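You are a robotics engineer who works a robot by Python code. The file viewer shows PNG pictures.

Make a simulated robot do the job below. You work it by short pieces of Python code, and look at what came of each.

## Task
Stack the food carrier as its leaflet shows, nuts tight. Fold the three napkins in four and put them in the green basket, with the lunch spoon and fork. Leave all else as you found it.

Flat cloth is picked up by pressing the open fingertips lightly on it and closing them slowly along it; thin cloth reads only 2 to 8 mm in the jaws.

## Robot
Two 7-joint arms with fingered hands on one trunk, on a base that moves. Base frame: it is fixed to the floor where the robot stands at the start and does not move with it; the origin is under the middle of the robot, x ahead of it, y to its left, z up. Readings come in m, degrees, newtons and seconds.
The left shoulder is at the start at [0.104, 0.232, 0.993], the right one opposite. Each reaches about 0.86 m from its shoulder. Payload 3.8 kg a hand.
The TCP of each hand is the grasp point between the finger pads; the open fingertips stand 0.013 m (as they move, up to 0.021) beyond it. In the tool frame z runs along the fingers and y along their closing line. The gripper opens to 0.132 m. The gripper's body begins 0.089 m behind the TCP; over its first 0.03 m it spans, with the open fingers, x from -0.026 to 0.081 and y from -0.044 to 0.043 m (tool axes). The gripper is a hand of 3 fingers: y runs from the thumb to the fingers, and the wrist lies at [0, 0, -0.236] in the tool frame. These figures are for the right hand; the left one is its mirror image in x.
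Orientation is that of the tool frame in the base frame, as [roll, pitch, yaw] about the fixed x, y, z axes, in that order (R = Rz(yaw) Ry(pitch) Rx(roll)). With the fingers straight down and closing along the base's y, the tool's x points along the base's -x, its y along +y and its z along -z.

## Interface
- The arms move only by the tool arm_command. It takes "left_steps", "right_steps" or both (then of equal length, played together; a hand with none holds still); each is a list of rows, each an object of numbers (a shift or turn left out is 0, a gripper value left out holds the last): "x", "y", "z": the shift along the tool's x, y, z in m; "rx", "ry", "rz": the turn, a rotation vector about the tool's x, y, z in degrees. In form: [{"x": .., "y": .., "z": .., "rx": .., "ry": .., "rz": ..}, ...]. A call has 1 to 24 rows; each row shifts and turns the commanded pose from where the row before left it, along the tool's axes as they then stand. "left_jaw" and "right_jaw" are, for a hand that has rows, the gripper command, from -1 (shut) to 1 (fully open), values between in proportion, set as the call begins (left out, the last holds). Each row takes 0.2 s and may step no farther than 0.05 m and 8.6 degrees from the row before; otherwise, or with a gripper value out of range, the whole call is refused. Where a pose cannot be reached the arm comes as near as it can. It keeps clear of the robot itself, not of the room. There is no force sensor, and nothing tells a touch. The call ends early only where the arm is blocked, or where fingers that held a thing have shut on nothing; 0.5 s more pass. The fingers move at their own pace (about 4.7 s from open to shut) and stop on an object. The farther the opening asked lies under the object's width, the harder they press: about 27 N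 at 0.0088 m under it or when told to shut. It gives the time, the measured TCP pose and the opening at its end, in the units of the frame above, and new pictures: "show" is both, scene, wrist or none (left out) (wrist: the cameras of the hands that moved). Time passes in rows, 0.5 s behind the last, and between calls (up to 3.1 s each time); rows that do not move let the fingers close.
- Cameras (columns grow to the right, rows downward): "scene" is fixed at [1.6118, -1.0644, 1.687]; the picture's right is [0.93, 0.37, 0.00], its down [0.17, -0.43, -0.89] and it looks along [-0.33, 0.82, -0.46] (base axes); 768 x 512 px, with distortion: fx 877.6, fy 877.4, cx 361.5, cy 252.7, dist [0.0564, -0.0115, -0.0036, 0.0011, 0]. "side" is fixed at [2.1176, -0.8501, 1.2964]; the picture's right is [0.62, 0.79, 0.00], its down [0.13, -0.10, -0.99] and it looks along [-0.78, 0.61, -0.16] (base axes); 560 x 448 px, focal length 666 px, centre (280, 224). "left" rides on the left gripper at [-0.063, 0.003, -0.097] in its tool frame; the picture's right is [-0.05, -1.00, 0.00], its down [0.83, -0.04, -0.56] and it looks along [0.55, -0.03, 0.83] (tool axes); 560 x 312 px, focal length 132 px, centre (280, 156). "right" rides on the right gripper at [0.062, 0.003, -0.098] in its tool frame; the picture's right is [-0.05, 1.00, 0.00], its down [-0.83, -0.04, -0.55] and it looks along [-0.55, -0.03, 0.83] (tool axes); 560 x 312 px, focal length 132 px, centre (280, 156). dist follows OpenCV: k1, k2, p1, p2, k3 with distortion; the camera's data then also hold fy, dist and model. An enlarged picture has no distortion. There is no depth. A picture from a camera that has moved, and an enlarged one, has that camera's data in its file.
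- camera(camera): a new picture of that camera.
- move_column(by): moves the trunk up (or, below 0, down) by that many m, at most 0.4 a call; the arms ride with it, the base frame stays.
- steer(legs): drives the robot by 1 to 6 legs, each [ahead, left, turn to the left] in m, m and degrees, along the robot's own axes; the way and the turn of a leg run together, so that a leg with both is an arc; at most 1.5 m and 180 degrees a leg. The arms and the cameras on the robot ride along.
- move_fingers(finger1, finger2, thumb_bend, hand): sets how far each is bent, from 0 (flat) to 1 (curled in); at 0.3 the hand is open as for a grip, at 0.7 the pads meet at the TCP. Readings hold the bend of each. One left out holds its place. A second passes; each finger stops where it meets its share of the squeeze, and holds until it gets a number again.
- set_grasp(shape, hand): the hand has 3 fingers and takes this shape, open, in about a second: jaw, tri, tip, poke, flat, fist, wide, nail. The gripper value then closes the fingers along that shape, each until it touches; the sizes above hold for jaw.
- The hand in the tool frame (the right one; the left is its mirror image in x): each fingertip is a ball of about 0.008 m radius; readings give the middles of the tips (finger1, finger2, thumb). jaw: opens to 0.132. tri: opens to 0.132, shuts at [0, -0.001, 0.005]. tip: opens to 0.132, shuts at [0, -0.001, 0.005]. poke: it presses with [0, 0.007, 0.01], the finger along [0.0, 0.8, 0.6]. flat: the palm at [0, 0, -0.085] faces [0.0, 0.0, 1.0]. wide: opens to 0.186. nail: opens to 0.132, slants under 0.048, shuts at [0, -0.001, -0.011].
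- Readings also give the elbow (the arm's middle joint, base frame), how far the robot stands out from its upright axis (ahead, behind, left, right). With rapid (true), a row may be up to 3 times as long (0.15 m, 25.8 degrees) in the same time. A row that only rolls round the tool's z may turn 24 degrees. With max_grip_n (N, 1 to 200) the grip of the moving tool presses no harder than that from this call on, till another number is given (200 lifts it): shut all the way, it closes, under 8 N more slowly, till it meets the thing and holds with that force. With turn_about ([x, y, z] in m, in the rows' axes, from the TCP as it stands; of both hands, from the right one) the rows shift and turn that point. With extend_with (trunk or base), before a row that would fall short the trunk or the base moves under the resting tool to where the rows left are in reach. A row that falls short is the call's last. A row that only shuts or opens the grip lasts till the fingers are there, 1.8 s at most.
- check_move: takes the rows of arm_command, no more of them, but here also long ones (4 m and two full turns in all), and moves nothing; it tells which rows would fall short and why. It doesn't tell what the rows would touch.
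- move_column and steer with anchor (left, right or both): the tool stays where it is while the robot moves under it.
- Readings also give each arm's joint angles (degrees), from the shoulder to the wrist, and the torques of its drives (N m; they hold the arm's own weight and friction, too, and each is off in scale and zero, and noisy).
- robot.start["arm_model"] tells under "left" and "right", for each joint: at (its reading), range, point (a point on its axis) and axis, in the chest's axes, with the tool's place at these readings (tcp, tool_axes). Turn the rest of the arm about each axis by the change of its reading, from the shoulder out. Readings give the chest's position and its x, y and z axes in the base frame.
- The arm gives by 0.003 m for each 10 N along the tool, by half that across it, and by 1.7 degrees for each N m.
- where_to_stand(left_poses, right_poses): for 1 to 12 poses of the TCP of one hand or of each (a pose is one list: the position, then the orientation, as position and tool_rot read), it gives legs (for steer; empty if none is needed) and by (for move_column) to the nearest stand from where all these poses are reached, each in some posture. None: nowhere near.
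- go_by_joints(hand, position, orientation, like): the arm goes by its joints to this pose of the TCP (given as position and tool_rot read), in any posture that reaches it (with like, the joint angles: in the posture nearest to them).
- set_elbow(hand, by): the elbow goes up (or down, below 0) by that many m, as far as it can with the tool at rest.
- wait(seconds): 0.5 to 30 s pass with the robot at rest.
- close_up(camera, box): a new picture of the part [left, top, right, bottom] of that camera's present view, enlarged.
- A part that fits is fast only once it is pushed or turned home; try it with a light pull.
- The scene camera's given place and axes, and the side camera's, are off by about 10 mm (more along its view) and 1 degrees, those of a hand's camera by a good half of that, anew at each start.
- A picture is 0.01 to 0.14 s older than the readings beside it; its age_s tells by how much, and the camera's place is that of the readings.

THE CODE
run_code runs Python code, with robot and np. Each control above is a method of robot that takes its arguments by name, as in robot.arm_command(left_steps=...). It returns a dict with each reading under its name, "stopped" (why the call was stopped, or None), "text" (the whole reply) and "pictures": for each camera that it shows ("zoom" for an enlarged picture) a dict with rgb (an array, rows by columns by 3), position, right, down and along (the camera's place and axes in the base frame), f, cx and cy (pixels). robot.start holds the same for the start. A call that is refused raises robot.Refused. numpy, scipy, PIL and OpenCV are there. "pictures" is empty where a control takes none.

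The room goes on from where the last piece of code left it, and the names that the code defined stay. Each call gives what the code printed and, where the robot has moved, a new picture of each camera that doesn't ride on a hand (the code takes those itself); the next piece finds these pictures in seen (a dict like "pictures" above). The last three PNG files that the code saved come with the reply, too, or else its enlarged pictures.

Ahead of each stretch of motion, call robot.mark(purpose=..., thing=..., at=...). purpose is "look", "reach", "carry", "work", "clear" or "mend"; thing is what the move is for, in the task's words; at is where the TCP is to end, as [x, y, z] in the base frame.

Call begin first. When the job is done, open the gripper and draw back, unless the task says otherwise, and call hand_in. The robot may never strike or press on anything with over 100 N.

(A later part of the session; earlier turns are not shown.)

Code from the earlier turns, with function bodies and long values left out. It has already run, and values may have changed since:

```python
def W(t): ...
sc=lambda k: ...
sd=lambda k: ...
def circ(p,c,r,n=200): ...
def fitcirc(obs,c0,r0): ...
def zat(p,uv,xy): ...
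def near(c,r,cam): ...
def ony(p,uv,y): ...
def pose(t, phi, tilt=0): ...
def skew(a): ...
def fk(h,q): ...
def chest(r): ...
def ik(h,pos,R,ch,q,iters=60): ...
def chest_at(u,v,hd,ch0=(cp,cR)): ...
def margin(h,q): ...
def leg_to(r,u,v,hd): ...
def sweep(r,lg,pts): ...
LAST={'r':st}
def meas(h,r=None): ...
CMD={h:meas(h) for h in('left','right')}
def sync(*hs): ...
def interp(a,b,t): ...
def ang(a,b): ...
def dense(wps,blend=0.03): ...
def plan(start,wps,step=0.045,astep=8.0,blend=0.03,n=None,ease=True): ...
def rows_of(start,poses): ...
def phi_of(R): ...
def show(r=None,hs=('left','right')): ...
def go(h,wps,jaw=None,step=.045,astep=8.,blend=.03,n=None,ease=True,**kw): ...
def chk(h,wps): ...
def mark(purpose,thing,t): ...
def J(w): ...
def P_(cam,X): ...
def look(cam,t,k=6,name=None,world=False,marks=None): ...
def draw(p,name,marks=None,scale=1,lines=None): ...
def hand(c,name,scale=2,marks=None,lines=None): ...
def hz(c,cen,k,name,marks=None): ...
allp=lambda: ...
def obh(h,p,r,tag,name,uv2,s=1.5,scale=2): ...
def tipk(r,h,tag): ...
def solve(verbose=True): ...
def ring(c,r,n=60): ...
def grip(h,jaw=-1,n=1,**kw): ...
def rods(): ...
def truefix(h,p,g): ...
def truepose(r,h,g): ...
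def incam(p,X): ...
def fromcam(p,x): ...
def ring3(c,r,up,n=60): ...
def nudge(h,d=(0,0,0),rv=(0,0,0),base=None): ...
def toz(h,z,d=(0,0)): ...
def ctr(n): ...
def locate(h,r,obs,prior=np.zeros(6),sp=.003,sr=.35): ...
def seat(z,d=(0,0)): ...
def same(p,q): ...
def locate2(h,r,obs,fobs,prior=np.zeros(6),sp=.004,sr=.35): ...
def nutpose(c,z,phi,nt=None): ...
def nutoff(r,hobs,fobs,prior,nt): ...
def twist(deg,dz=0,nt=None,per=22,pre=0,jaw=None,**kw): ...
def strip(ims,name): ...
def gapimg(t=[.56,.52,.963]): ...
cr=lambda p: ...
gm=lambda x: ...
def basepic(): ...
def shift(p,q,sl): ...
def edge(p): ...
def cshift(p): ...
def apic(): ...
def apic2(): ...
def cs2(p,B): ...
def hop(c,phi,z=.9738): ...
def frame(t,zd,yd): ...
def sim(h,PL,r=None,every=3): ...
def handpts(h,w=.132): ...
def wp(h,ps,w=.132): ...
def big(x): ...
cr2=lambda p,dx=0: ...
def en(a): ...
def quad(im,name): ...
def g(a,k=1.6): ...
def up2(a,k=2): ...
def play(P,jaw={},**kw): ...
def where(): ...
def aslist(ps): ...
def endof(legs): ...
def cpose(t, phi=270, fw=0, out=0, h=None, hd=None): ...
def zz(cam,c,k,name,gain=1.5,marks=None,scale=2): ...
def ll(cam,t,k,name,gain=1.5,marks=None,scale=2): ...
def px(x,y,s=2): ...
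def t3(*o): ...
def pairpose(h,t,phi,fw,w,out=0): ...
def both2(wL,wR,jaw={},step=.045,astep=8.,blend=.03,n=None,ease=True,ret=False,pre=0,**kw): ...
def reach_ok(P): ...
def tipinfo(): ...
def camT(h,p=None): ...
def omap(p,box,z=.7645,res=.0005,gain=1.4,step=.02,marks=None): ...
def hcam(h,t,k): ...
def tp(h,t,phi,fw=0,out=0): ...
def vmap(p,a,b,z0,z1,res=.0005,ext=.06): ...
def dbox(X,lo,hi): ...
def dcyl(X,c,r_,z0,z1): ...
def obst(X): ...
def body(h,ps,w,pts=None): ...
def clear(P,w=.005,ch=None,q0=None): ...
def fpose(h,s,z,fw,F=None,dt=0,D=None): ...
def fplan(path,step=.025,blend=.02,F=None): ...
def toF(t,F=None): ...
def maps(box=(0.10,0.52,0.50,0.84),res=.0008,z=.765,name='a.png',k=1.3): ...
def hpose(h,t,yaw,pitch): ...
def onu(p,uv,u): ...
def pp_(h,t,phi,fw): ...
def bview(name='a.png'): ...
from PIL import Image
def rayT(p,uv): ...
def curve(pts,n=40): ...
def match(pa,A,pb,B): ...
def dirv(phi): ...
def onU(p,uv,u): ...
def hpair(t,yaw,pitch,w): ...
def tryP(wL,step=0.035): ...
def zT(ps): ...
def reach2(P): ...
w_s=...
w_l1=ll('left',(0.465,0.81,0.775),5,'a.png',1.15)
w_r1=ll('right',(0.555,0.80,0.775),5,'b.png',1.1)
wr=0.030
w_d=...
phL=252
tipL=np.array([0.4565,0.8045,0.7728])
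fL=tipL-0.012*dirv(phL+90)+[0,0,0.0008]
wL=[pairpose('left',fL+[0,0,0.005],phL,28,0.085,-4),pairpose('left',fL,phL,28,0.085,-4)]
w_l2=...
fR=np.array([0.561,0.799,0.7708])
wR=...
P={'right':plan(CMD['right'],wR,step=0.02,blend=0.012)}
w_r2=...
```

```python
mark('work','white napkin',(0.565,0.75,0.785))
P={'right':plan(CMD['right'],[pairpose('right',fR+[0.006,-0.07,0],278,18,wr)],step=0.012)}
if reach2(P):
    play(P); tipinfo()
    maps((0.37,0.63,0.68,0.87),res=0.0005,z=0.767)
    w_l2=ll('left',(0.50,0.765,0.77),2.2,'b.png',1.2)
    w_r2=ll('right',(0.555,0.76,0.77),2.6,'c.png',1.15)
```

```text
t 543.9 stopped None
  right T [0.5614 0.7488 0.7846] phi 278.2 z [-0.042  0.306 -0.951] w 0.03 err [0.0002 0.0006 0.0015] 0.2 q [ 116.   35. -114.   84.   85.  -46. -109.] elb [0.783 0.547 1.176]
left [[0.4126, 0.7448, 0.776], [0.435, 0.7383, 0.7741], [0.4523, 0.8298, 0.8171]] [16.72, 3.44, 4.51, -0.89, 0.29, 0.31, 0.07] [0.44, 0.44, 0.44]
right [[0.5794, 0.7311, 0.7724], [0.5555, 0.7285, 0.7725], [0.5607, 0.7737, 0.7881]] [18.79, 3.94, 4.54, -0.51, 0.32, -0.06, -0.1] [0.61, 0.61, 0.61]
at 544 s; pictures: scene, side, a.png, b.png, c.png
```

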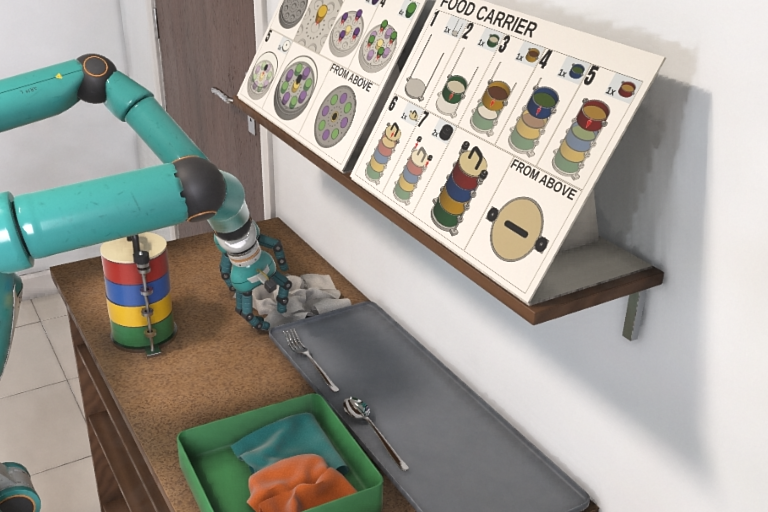

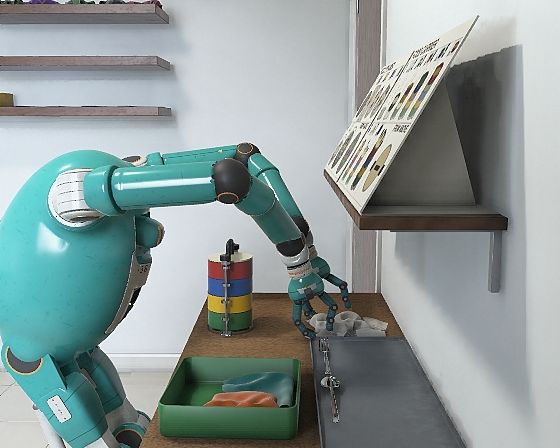

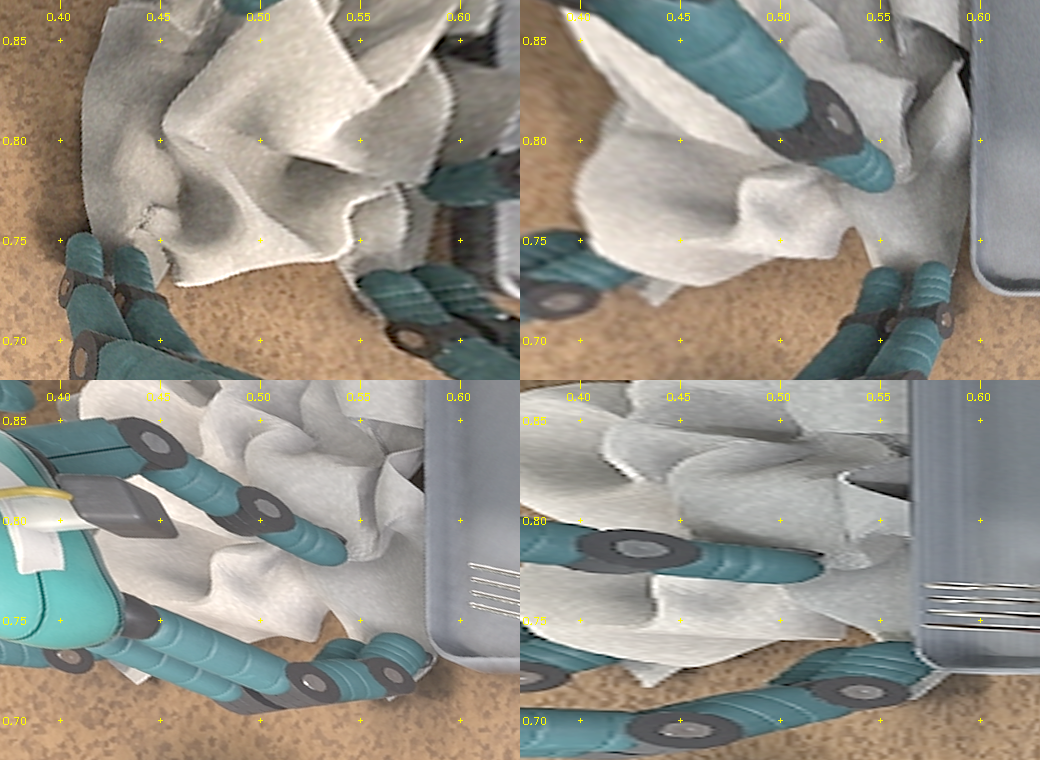

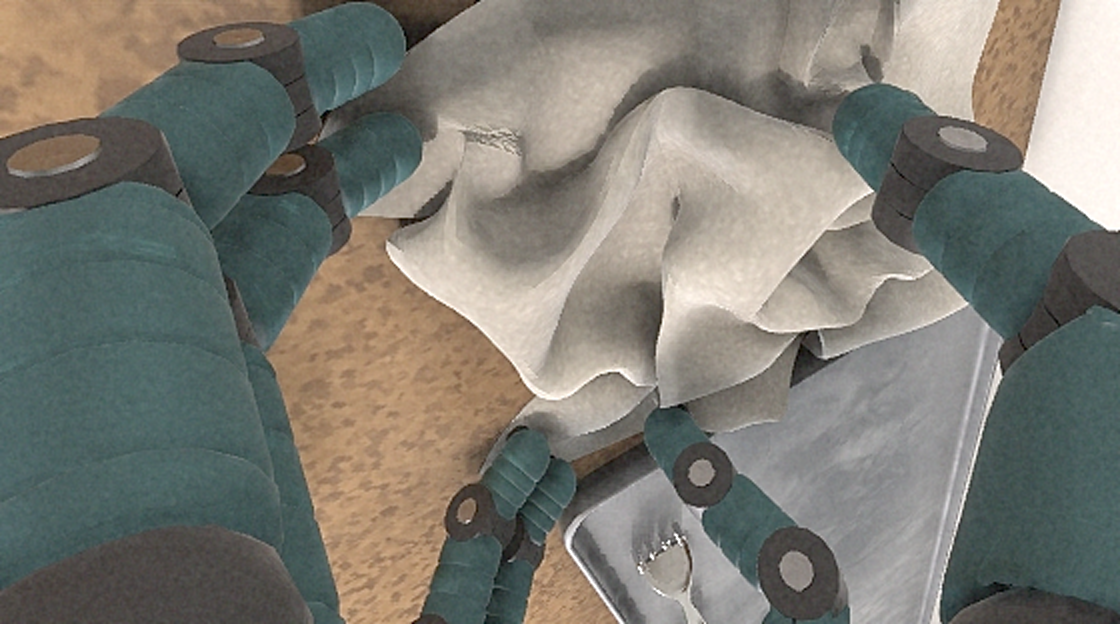

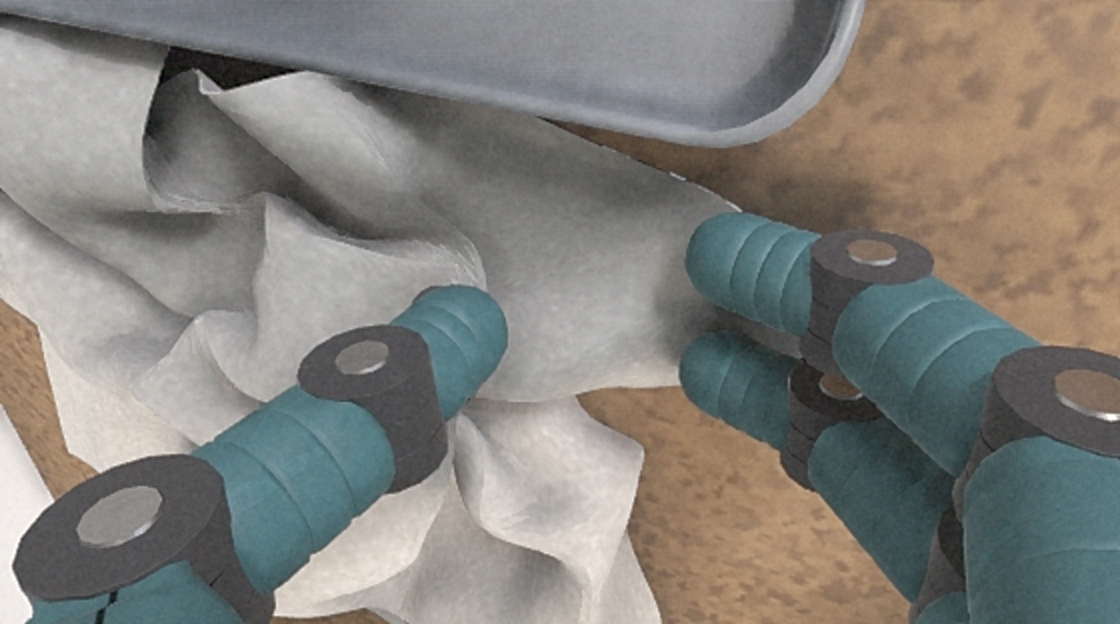

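```python
mark('reach','white napkin',(0.565,0.752,0.777))
fL=np.array([0.437,0.742,0.7722]); fR=np.array([0.5672,0.7302,0.7712])
PL=plan(CMD['left'],[pairpose('left',(0.427,0.741,0.785),256,24,0.072),pairpose('left',fL+[0,0,0.012],270,10,0.04),pairpose('left',fL+[0,0,0.008],272,2,wr)],n=8,blend=0.004,ease=False)
PL+=plan(PL[-1],[pairpose('left',fL,272,-1.5,wr)],n=2)
PR=[CMD['right']]*4+plan(CMD['right'],[pairpose('right',fR,276,-1.5,wr)],n=6)
P={'left':PL,'right':PR}; clear(P,0.04)
if reach2(P):
    play(P,{'left':J(wr)}); tipinfo()
    w_l2=ll('left',(0.44,0.762,0.77),3,'a.png',1.2)
    w_r2=ll('right',(0.562,0.755,0.77),3,'b.png',1.15)
```

```text
left {'shelf': (0.073, 7, 26)} ik 0.0 q [109, 30, -118, 54, -98, 39, 43] [118, 42, -108, 86, -66, 65, 65]
right {} ik 0.0 q [109, 26, -114, 55, 85, -66, -139] [116, 35, -105, 84, 111, -46, -109]
hands 0.053
t 546.6 stopped None
  left T [0.4329 0.7713 0.778 ] phi 272.1 z [ 0.004 -0.021 -1.   ] w 0.0302 err [0.0007 0.0002 0.0029] 0.4 q [ 109.   29. -108.   53.  -66.   65.   43.] elb [0.271 0.555 1.131]
  right T [0.5606 0.7534 0.7806] phi 276.1 z [-0.006 -0.013 -1.   ] w 0.0305 err [-0.0012  0.0012  0.0046] 0.9 q [ 109.   27. -104.   56.  109.  -66. -139.] elb [0.746 0.55  1.128]
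left [[0.4258, 0.741, 0.7745], [0.4496, 0.7435, 0.7759], [0.4369, 0.7892, 0.7754]] [16.96, 3.68, 3.79, -0.66, 0.31, 0.21, 0.14] [0.61, 0.61, 0.61]
right [[0.5782, 0.7325, 0.7755], [0.5549, 0.7303, 0.7759], [0.5607, 0.7784, 0.7761]] [16.31, 3.62, 2.11, -1.68, 0.05, -0.39, -0.04] [0.61, 0.61, 0.61]
at 547 s; pictures: scene, side, a.png, b.png
```

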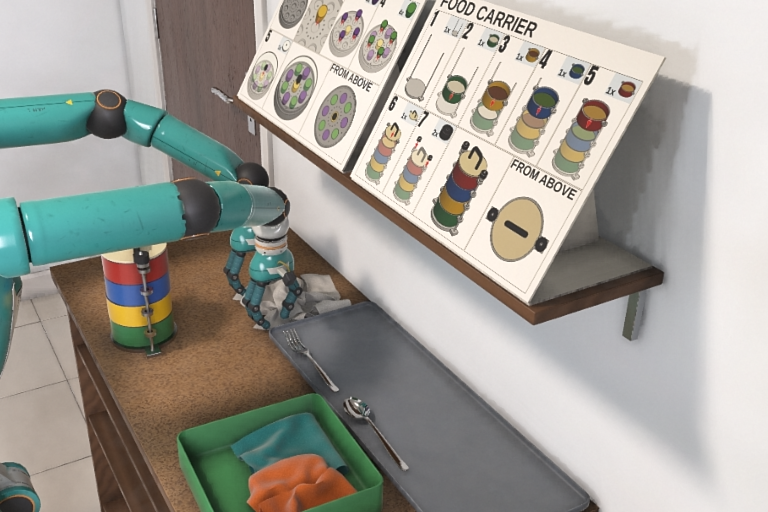

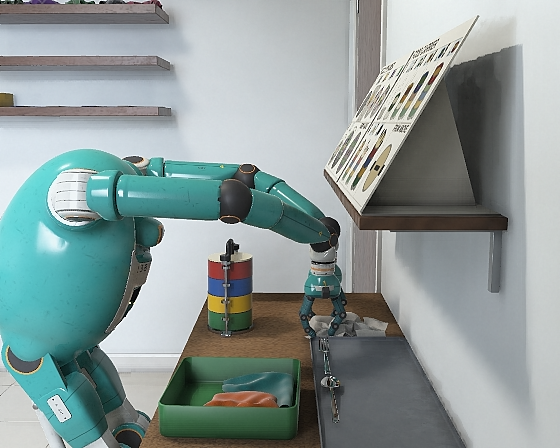

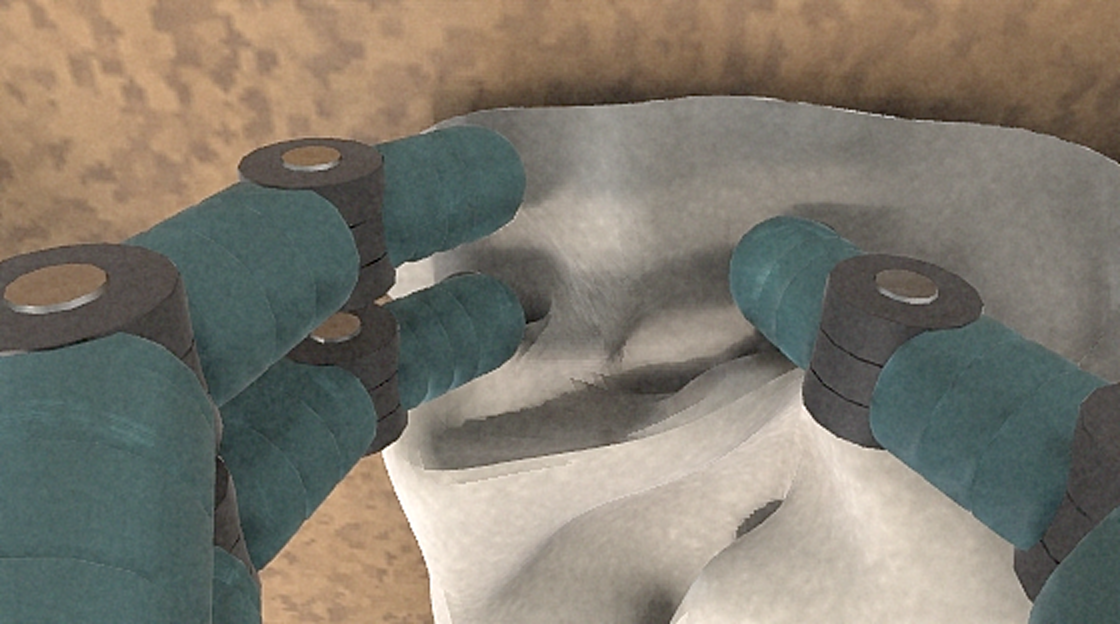

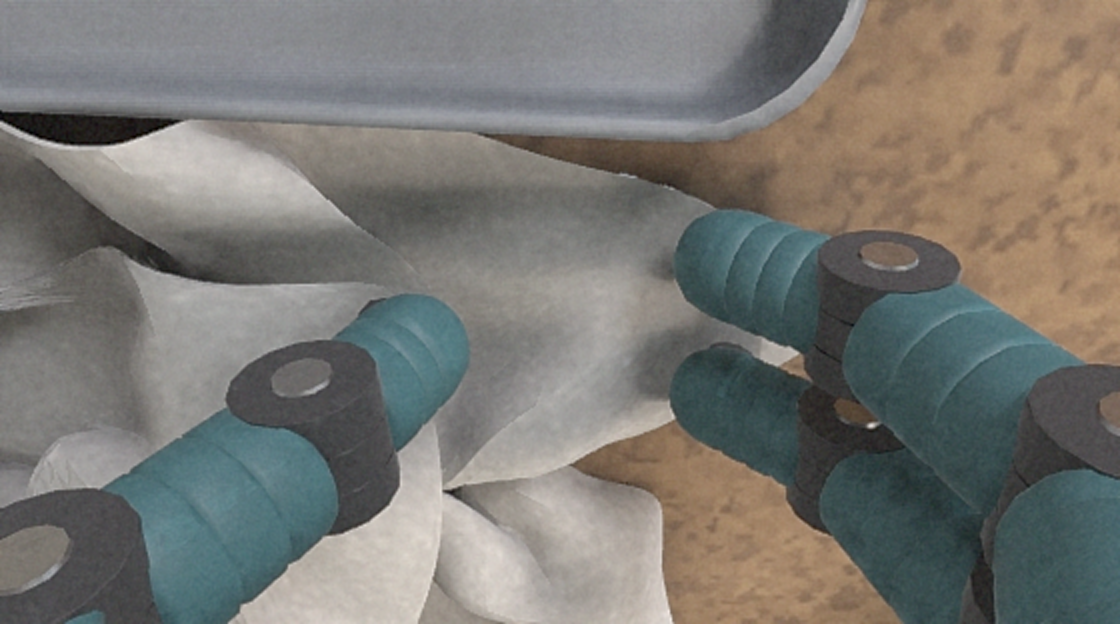

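```python
w_s2=ll('scene',(0.46,0.75,0.775),14,'a.png',1.15,scale=1.5)
w_r3=ll('right',(0.45,0.75,0.77),5,'b.png',1.15)
w_l3=ll('left',(0.452,0.745,0.77),6,'c.png',1.3)
```

```text
at 547 s; pictures: a.png, b.png, c.png
```

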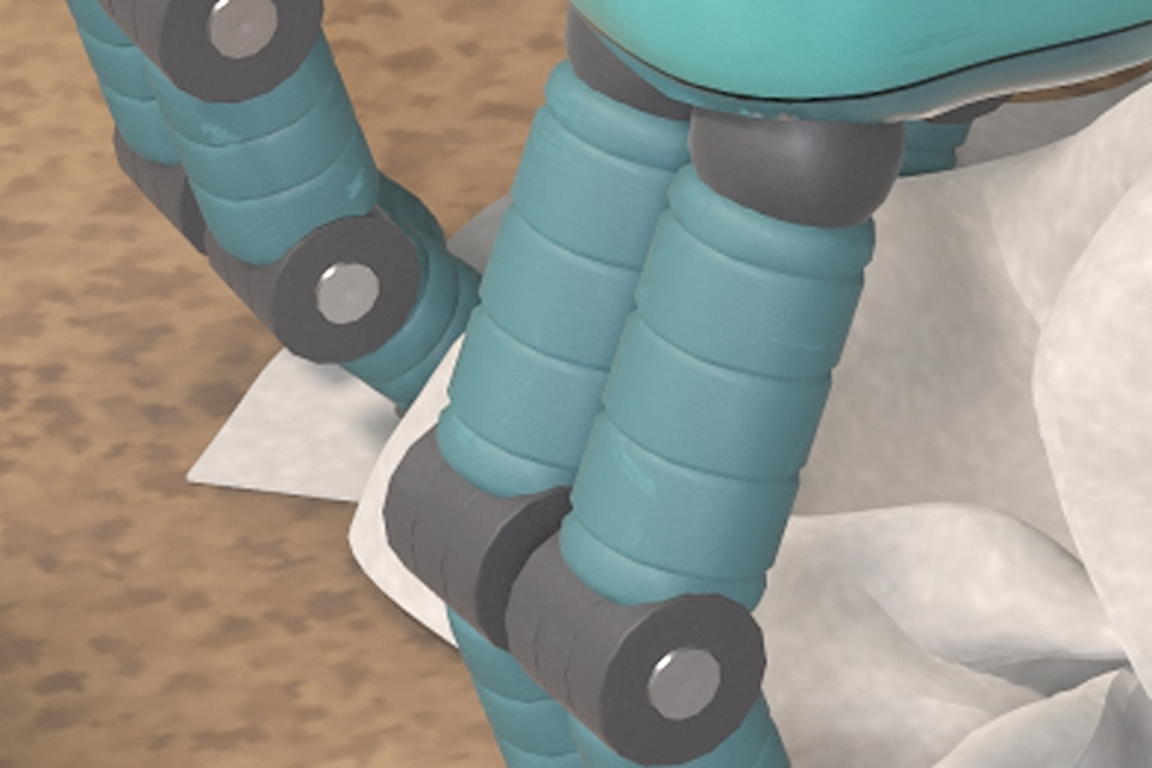

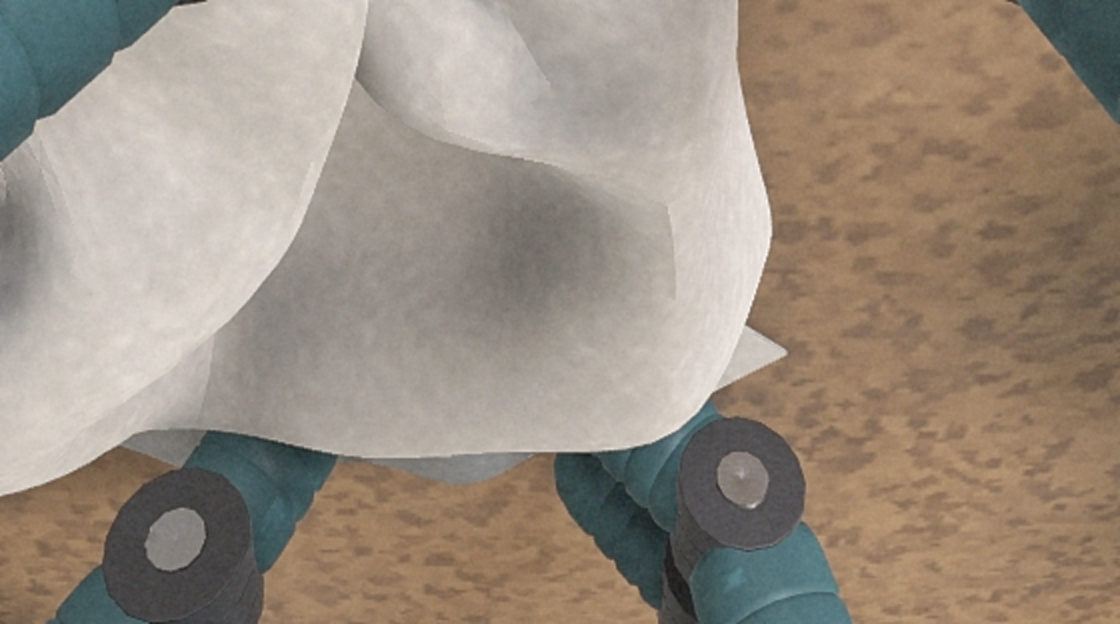

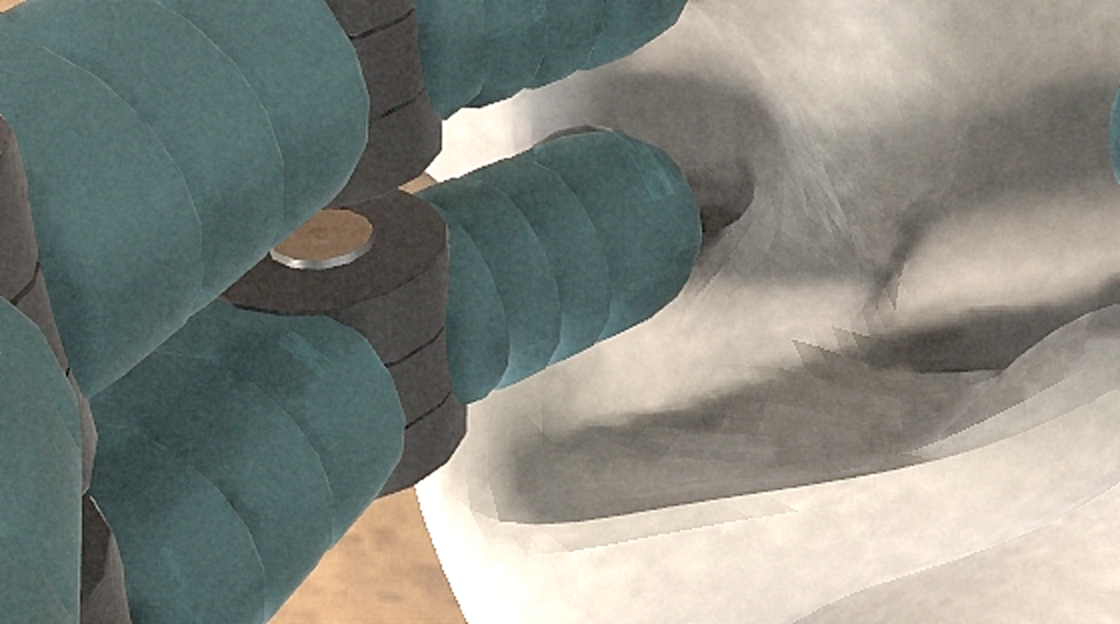

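```python
fL2=fL+[-0.026,-0.006,0.0005]; fR2=np.array([0.568,0.718,0.7718])
PL=plan(CMD['left'],[pairpose('left',fL2,270,-1.5,wr)],n=7)
PR=plan(CMD['right'],[pairpose('right',fR+[0,0,0.0003],275,14,wr)],n=2,ease=False)
PR+=plan(PR[-1],[pairpose('right',fR2+[0,0,-0.0006],266,14,wr)],n=3,ease=False)
PR+=plan(PR[-1],[pairpose('right',fR2+[0,0,0.0008],264,-1.5,wr)],n=2,ease=False)
P={'left':PL,'right':PR}
if reach2(P):
    play(P); tipinfo()
    w_l2=ll('left',(0.42,0.758,0.77),3,'a.png',1.2)
    w_r2=ll('right',(0.568,0.745,0.77),3,'b.png',1.15)
```

```text
t 548.4 stopped None
  left T [0.4094 0.7653 0.7781] phi 270.0 z [ 0.007 -0.023 -1.   ] w 0.0294 err [0.0024 0.0002 0.0025] 0.4 q [ 109.   34. -108.   59.  -67.   64.   42.] elb [0.244 0.554 1.139]
  right T [0.5679 0.7401 0.7793] phi 264.1 z [-0.005 -0.029 -1.   ] w 0.0319 err [0.0005 0.0001 0.0019] 0.2 q [ 110.   29. -106.   61.  111.  -64. -125.] elb [0.757 0.551 1.139]
left [[0.4015, 0.7354, 0.7746], [0.4254, 0.737, 0.7761], [0.4144, 0.7831, 0.7755]] [17.47, 4.54, 3.78, -2.35, 0.01, 0.75, 0.09] [0.61, 0.61, 0.61]
right [[0.5795, 0.7146, 0.7741], [0.5568, 0.7191, 0.7731], [0.5733, 0.7654, 0.7748]] [21.31, 4.53, 4.28, -1.25, 0.24, -0.04, -0.11] [0.6, 0.61, 0.6]
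at 548 s; pictures: scene, side, a.png, b.png
```

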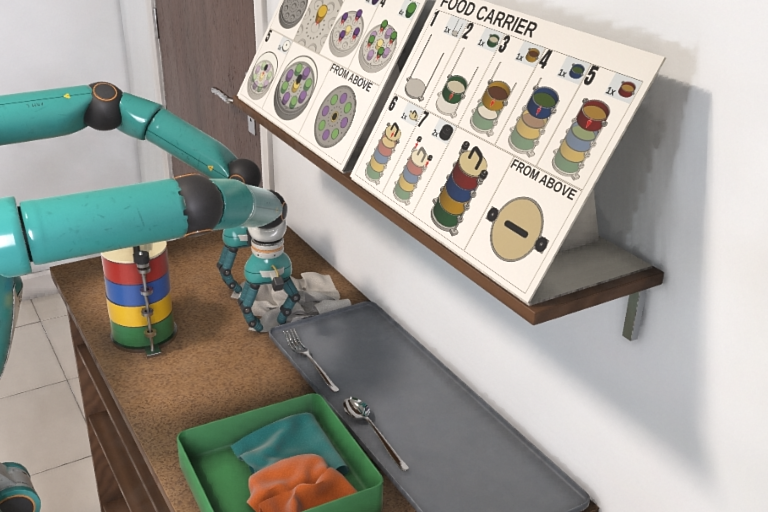

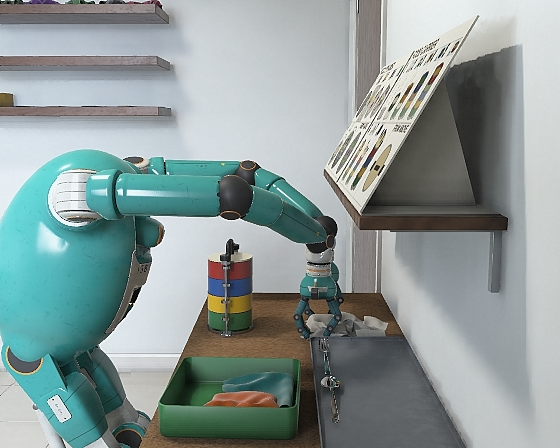

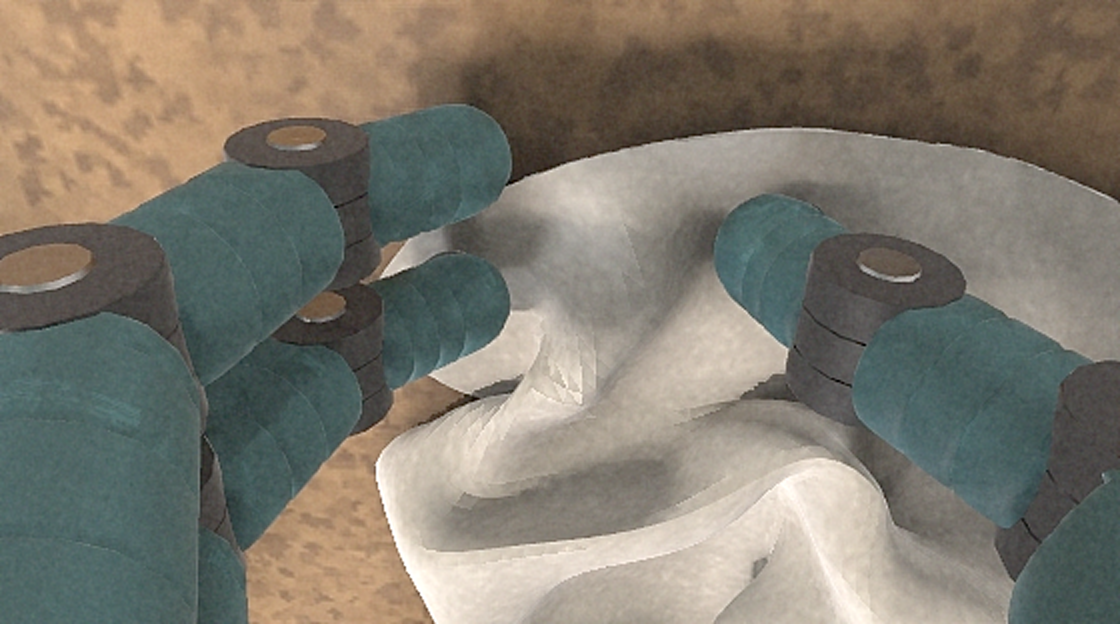

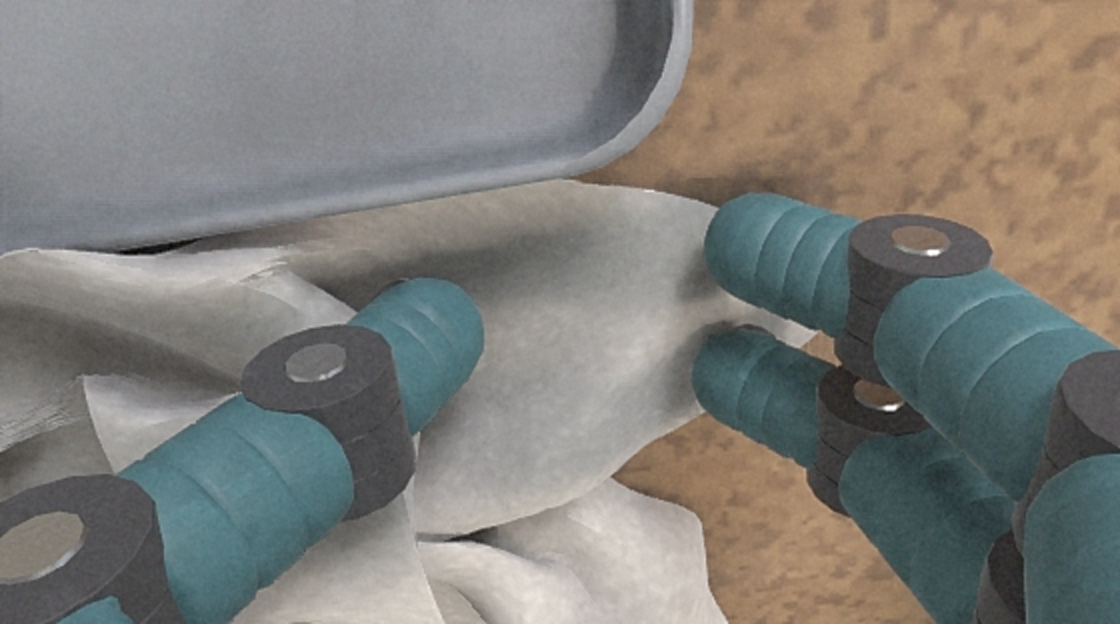

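```python
pL_=(CMD['left'][0]+(W((0.004,0,0))-W((0,0,0))),CMD['left'][1])
P={'left':plan(CMD['left'],[pL_],n=6,ease=False),'right':[CMD['right']]*6}
play(P,{'left':-1,'right':-1}); tipinfo()
w_l2=ll('left',(0.42,0.758,0.775),3,'a.png',1.2)
w_r2=ll('right',(0.568,0.745,0.775),3,'b.png',1.15)
w_d=ll('side',(0.51,0.75,0.785),9,'c.png',1.15)
```

```text
t 551.9 stopped None
  left T [0.4106 0.7648 0.7791] phi 270.1 z [ 0.   -0.03 -1.  ] w 0.0 err [-0.0004 -0.0003  0.0035] 0.2 q [ 109.   34. -108.   58.  -67.   65.   42.] elb [0.249 0.554 1.139]
  right T [0.5678 0.7401 0.7783] phi 264.1 z [-0.002 -0.023 -1.   ] w 0.0 err [0.0004 0.0001 0.0009] 0.2 q [ 110.   29. -106.   62.  111.  -64. -125.] elb [0.758 0.551 1.139]
left [[0.4025, 0.7577, 0.7752], [0.4256, 0.7562, 0.7759], [0.4151, 0.7675, 0.7752]] [17.78, 1.87, 5.2, -1.24, 0.55, -0.72, 0.14] [0.72, 0.72, 0.7]
right [[0.5837, 0.7435, 0.776], [0.5593, 0.7468, 0.7763], [0.5703, 0.7412, 0.7773]] [21.88, 4.14, 4.92, -2.09, -0.01, 0.1, -0.07] [0.75, 0.75, 0.76]
at 552 s; pictures: scene, side, a.png, b.png, c.png
```

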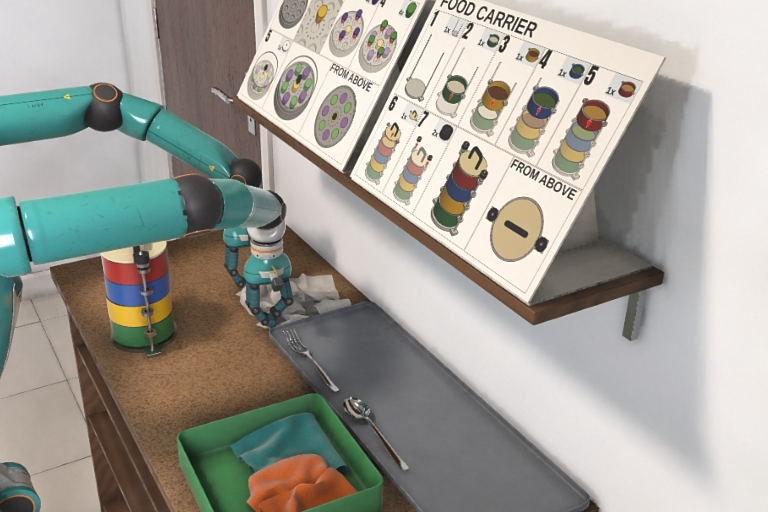

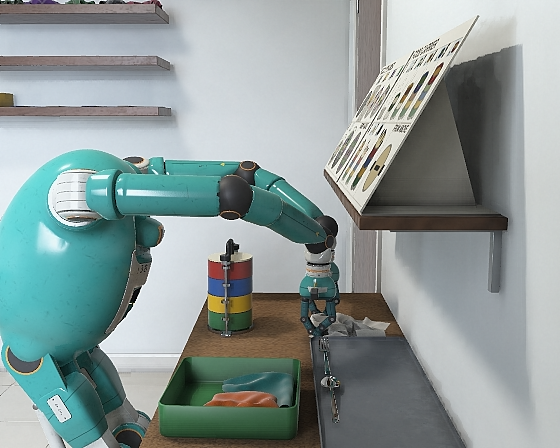

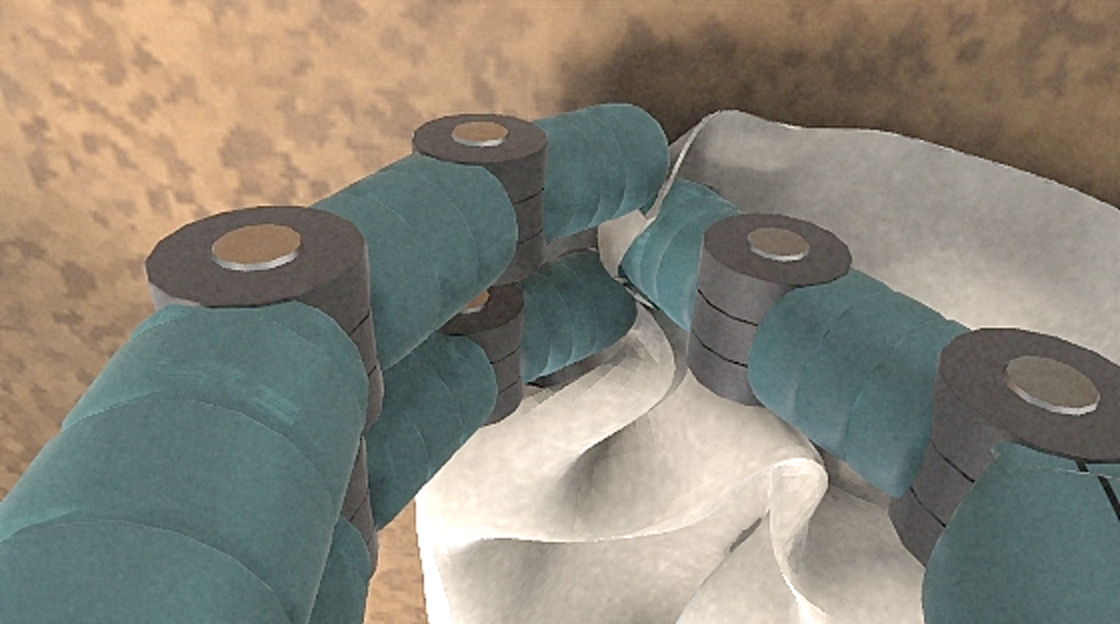

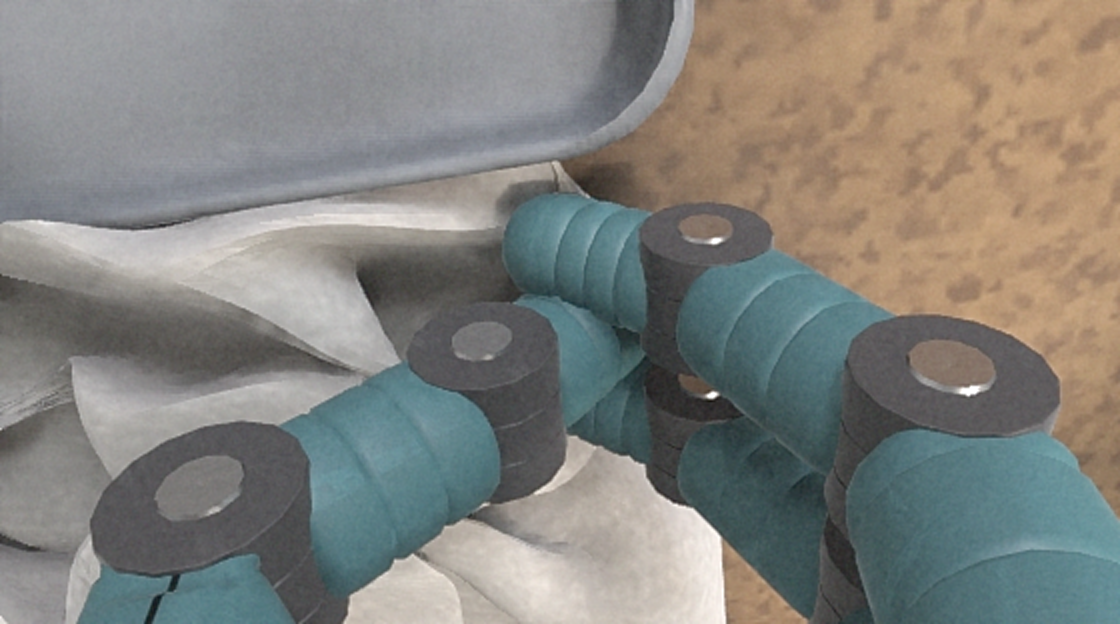

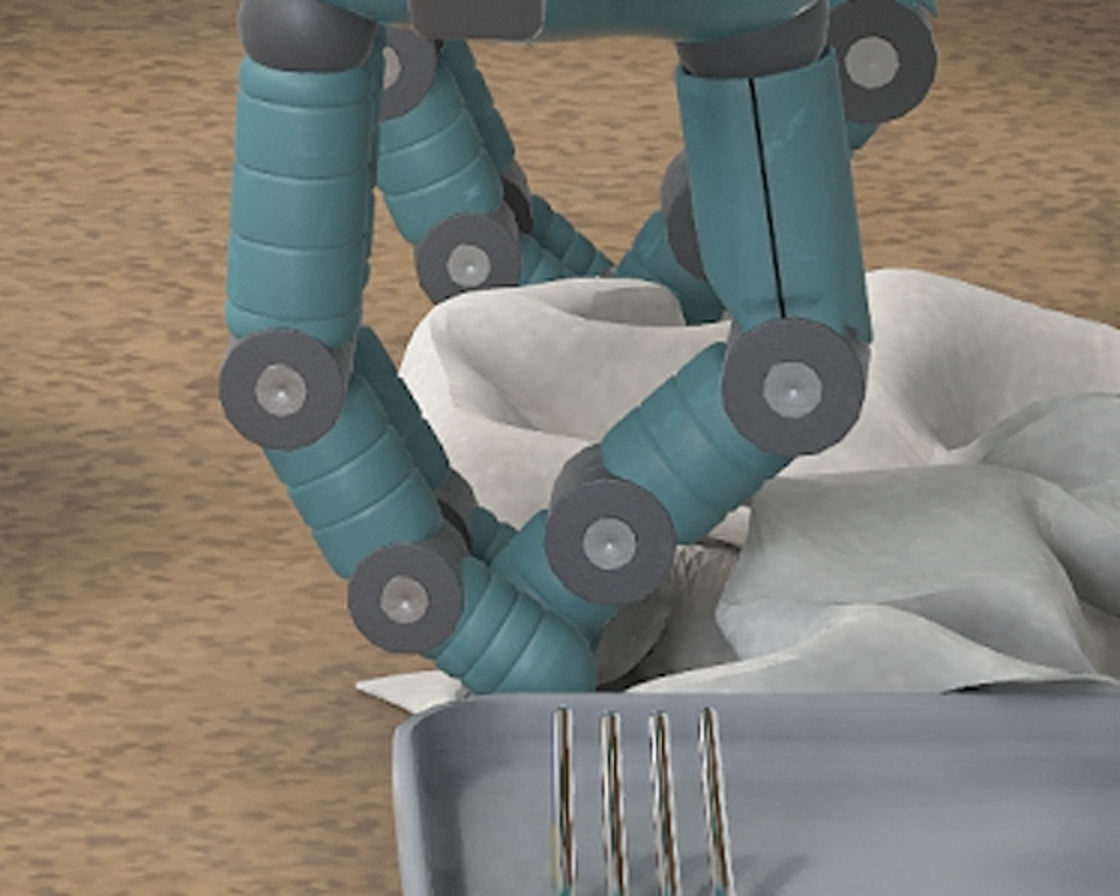

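```python
mark('mend','white napkin',(0.57,0.735,0.80))
P={'right':plan(CMD['right'],[tp('right',(0.570,0.740,0.795),266,0),tp('right',(0.570,0.738,0.805),268,0)],n=6,blend=0.003)}
if reach2(P):
    play(P,{'right':J(0.036)}); tipinfo()
    w_r2=ll('right',(0.568,0.735,0.77),2.6,'b.png',1.15)
    maps((0.50,0.64,0.67,0.81),res=0.0003,z=0.766)
    w_d=ll('side',(0.55,0.74,0.78),10,'c.png',1.15)
```

```text
t 553.4 stopped None
  right T [0.5668 0.738  0.8054] phi 267.9 z [ 0.  0. -1.] w 0.0362 err [-0.0002  0.001   0.    ] 0.1 q [ 114.   32. -107.   66.  111.  -64. -126.] elb [0.765 0.55  1.162]
left [[0.4028, 0.7576, 0.7752], [0.4259, 0.7562, 0.7759], [0.4154, 0.7675, 0.7752]] [17.29, 2.33, 5.25, -1.16, 0.54, -0.65, 0.14] [0.72, 0.72, 0.7]
right [[0.5808, 0.7127, 0.8001], [0.5565, 0.7134, 0.7993], [0.5702, 0.7663, 0.8006]] [22.59, 4.7, 5.4, -2.55, 0.04, -0.02, -0.14] [0.59, 0.59, 0.59]
at 553 s; pictures: scene, side, b.png, a.png, c.png
```

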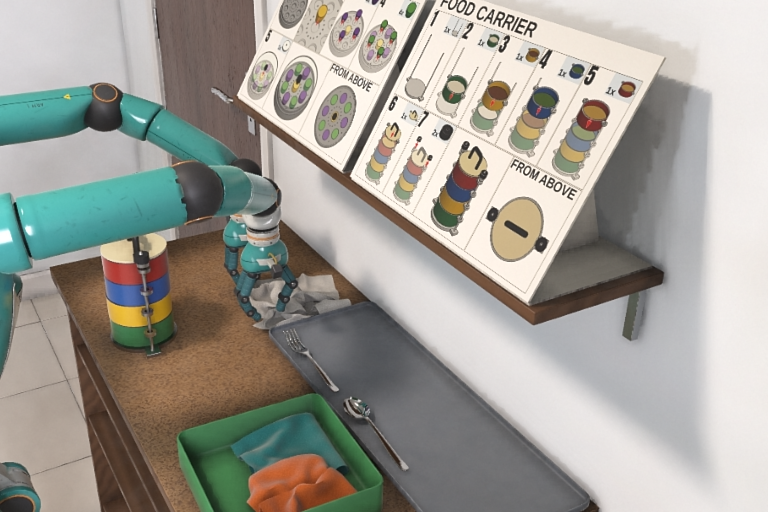

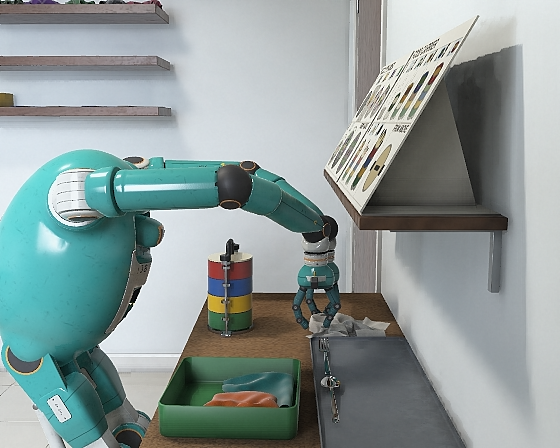

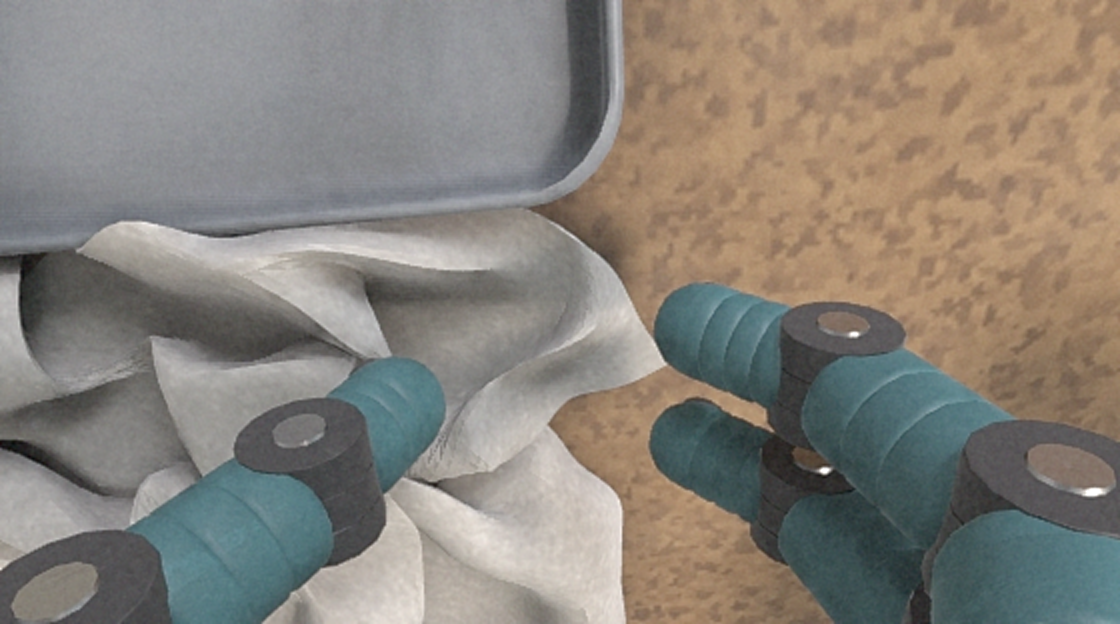

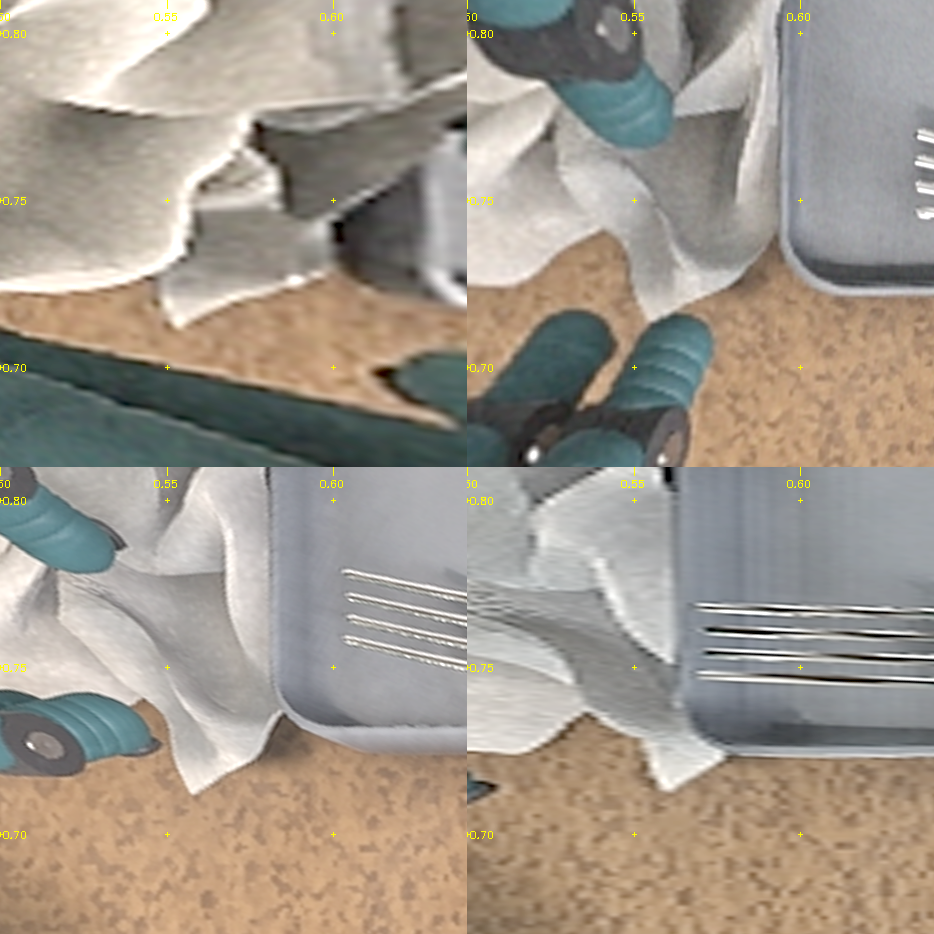

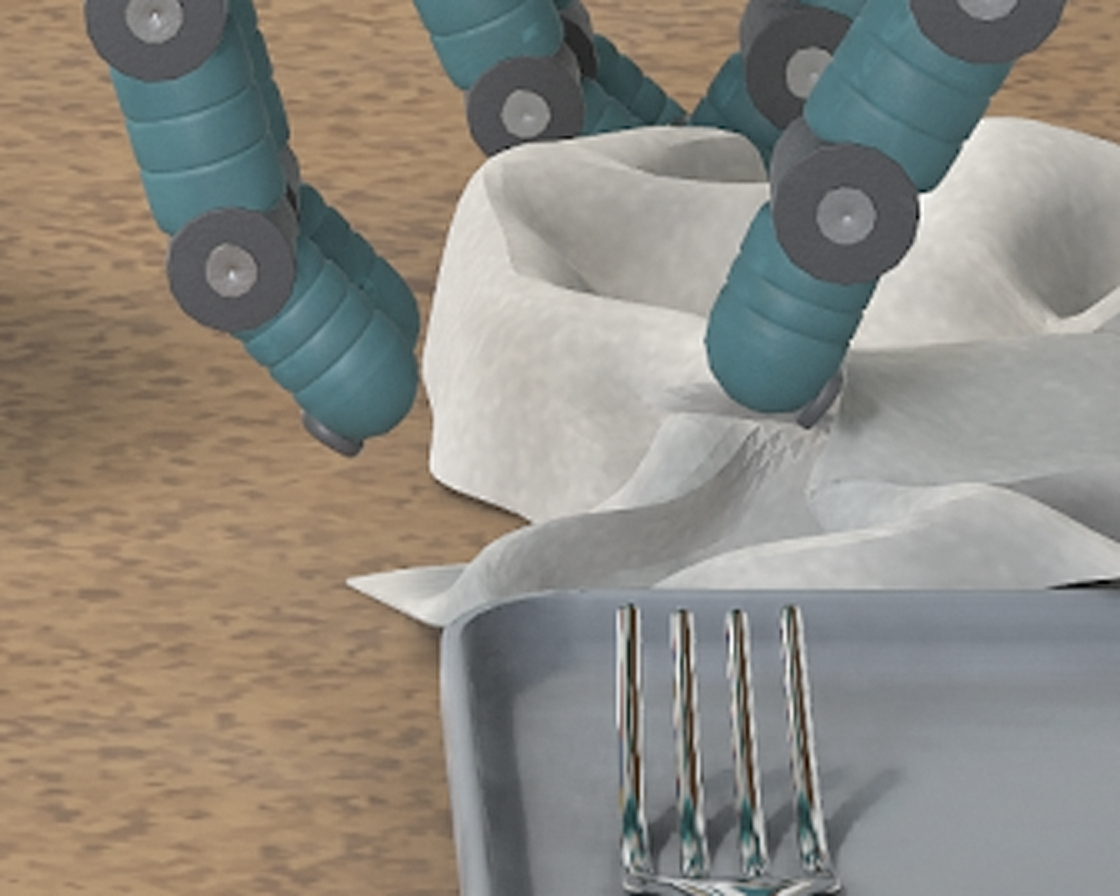

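```python
wr=0.04
fR=np.array([0.5635,0.7355,0.7706])
P={'right':plan(CMD['right'],[pairpose('right',fR+[0,-0.002,0.016],256,16,wr),pairpose('right',fR,254,19,wr)],step=0.012,blend=0.005)}
if reach2(P):
    play(P,{'right':J(wr)}); tipinfo()
    w_r2=ll('right',(0.565,0.74,0.77),2.6,'a.png',1.15)
    fR2=np.array([0.575,0.700,0.7706])
    P=both2([tp('left',(0.40,0.757,0.80),265,3),tp('left',(0.372,0.735,0.815),258,6)],[pairpose('right',fR2,288,17,wr)],ret=True,step=0.012,astep=5)
    print(len(P['left'])); clear(P,0.04)
    mark('work','white napkin',(0.567,0.725,0.785))
    if LAST['ok'] and reach2(P):
        play(P); tipinfo()
        w_r2=ll('right',(0.555,0.735,0.77),2.2,'b.png',1.15)
        maps((0.34,0.64,0.66,0.87),res=0.00055,z=0.767,name='c.png')
```

```text
t 554.7 stopped None
  right T [0.5674 0.7589 0.7861] phi 254.0 z [ 0.086  0.316 -0.945] w 0.0402 err [0.     0.0005 0.0013] 0.2 q [ 120.   29. -119.   79.   90.  -50.  -86.] elb [0.746 0.548 1.186]
left [[0.4029, 0.7577, 0.7753], [0.426, 0.7563, 0.776], [0.4154, 0.7675, 0.7754]] [17.01, 2.11, 5.21, -0.9, 0.54, -0.68, 0.13] [0.72, 0.72, 0.7]
right [[0.5751, 0.7334, 0.772], [0.552, 0.7401, 0.7719], [0.5783, 0.7878, 0.7913]] [19.71, 3.72, 4.31, -2.93, -0.03, 0.17, 0.02] [0.59, 0.59, 0.58]
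8
left {'shelf': (0.07, 3, 25)} ik 0.0002 q [109, 35, -112, 60, -77, 55, 42] [115, 49, -108, 84, -68, 63, 43]
right {'carrier': (0.078, 7, 23)} ik 0.0001 q [119, 29, -120, 80, 87, -49, -116] [120, 37, -119, 90, 90, -40, -88]
hands 0.079
t 556.8 stopped None
  left T [0.3694 0.7413 0.8137] phi 258.2 z [ 0.023  0.1   -0.995] w 0.0 err [0.0014 0.0003 0.0002] 0.2 q [ 115.   49. -111.   84.  -77.   55.   43.] elb [0.175 0.534 1.191]
  right T [0.5637 0.725  0.7859] phi 288.0 z [-0.096  0.282 -0.955] w 0.0405 err [-0.0005  0.0019  0.0019] 0.4 q [ 119.   37. -119.   91.   86.  -40. -116.] elb [0.791 0.544 1.196]
left [[0.3625, 0.739, 0.8108], [0.3838, 0.7311, 0.8102], [0.3745, 0.7423, 0.8121]] [17.85, 3.61, 6.31, -2.01, 0.14, 0.19, 0.08] [0.73, 0.72, 0.7]
right [[0.5862, 0.7061, 0.772], [0.564, 0.6977, 0.7728], [0.5577, 0.7538, 0.7902]] [17.67, 4.42, 3.03, -0.45, 0.18, -0.18, -0.05] [0.58, 0.58, 0.58]
at 557 s; pictures: scene, side, a.png, b.png, c.png
```

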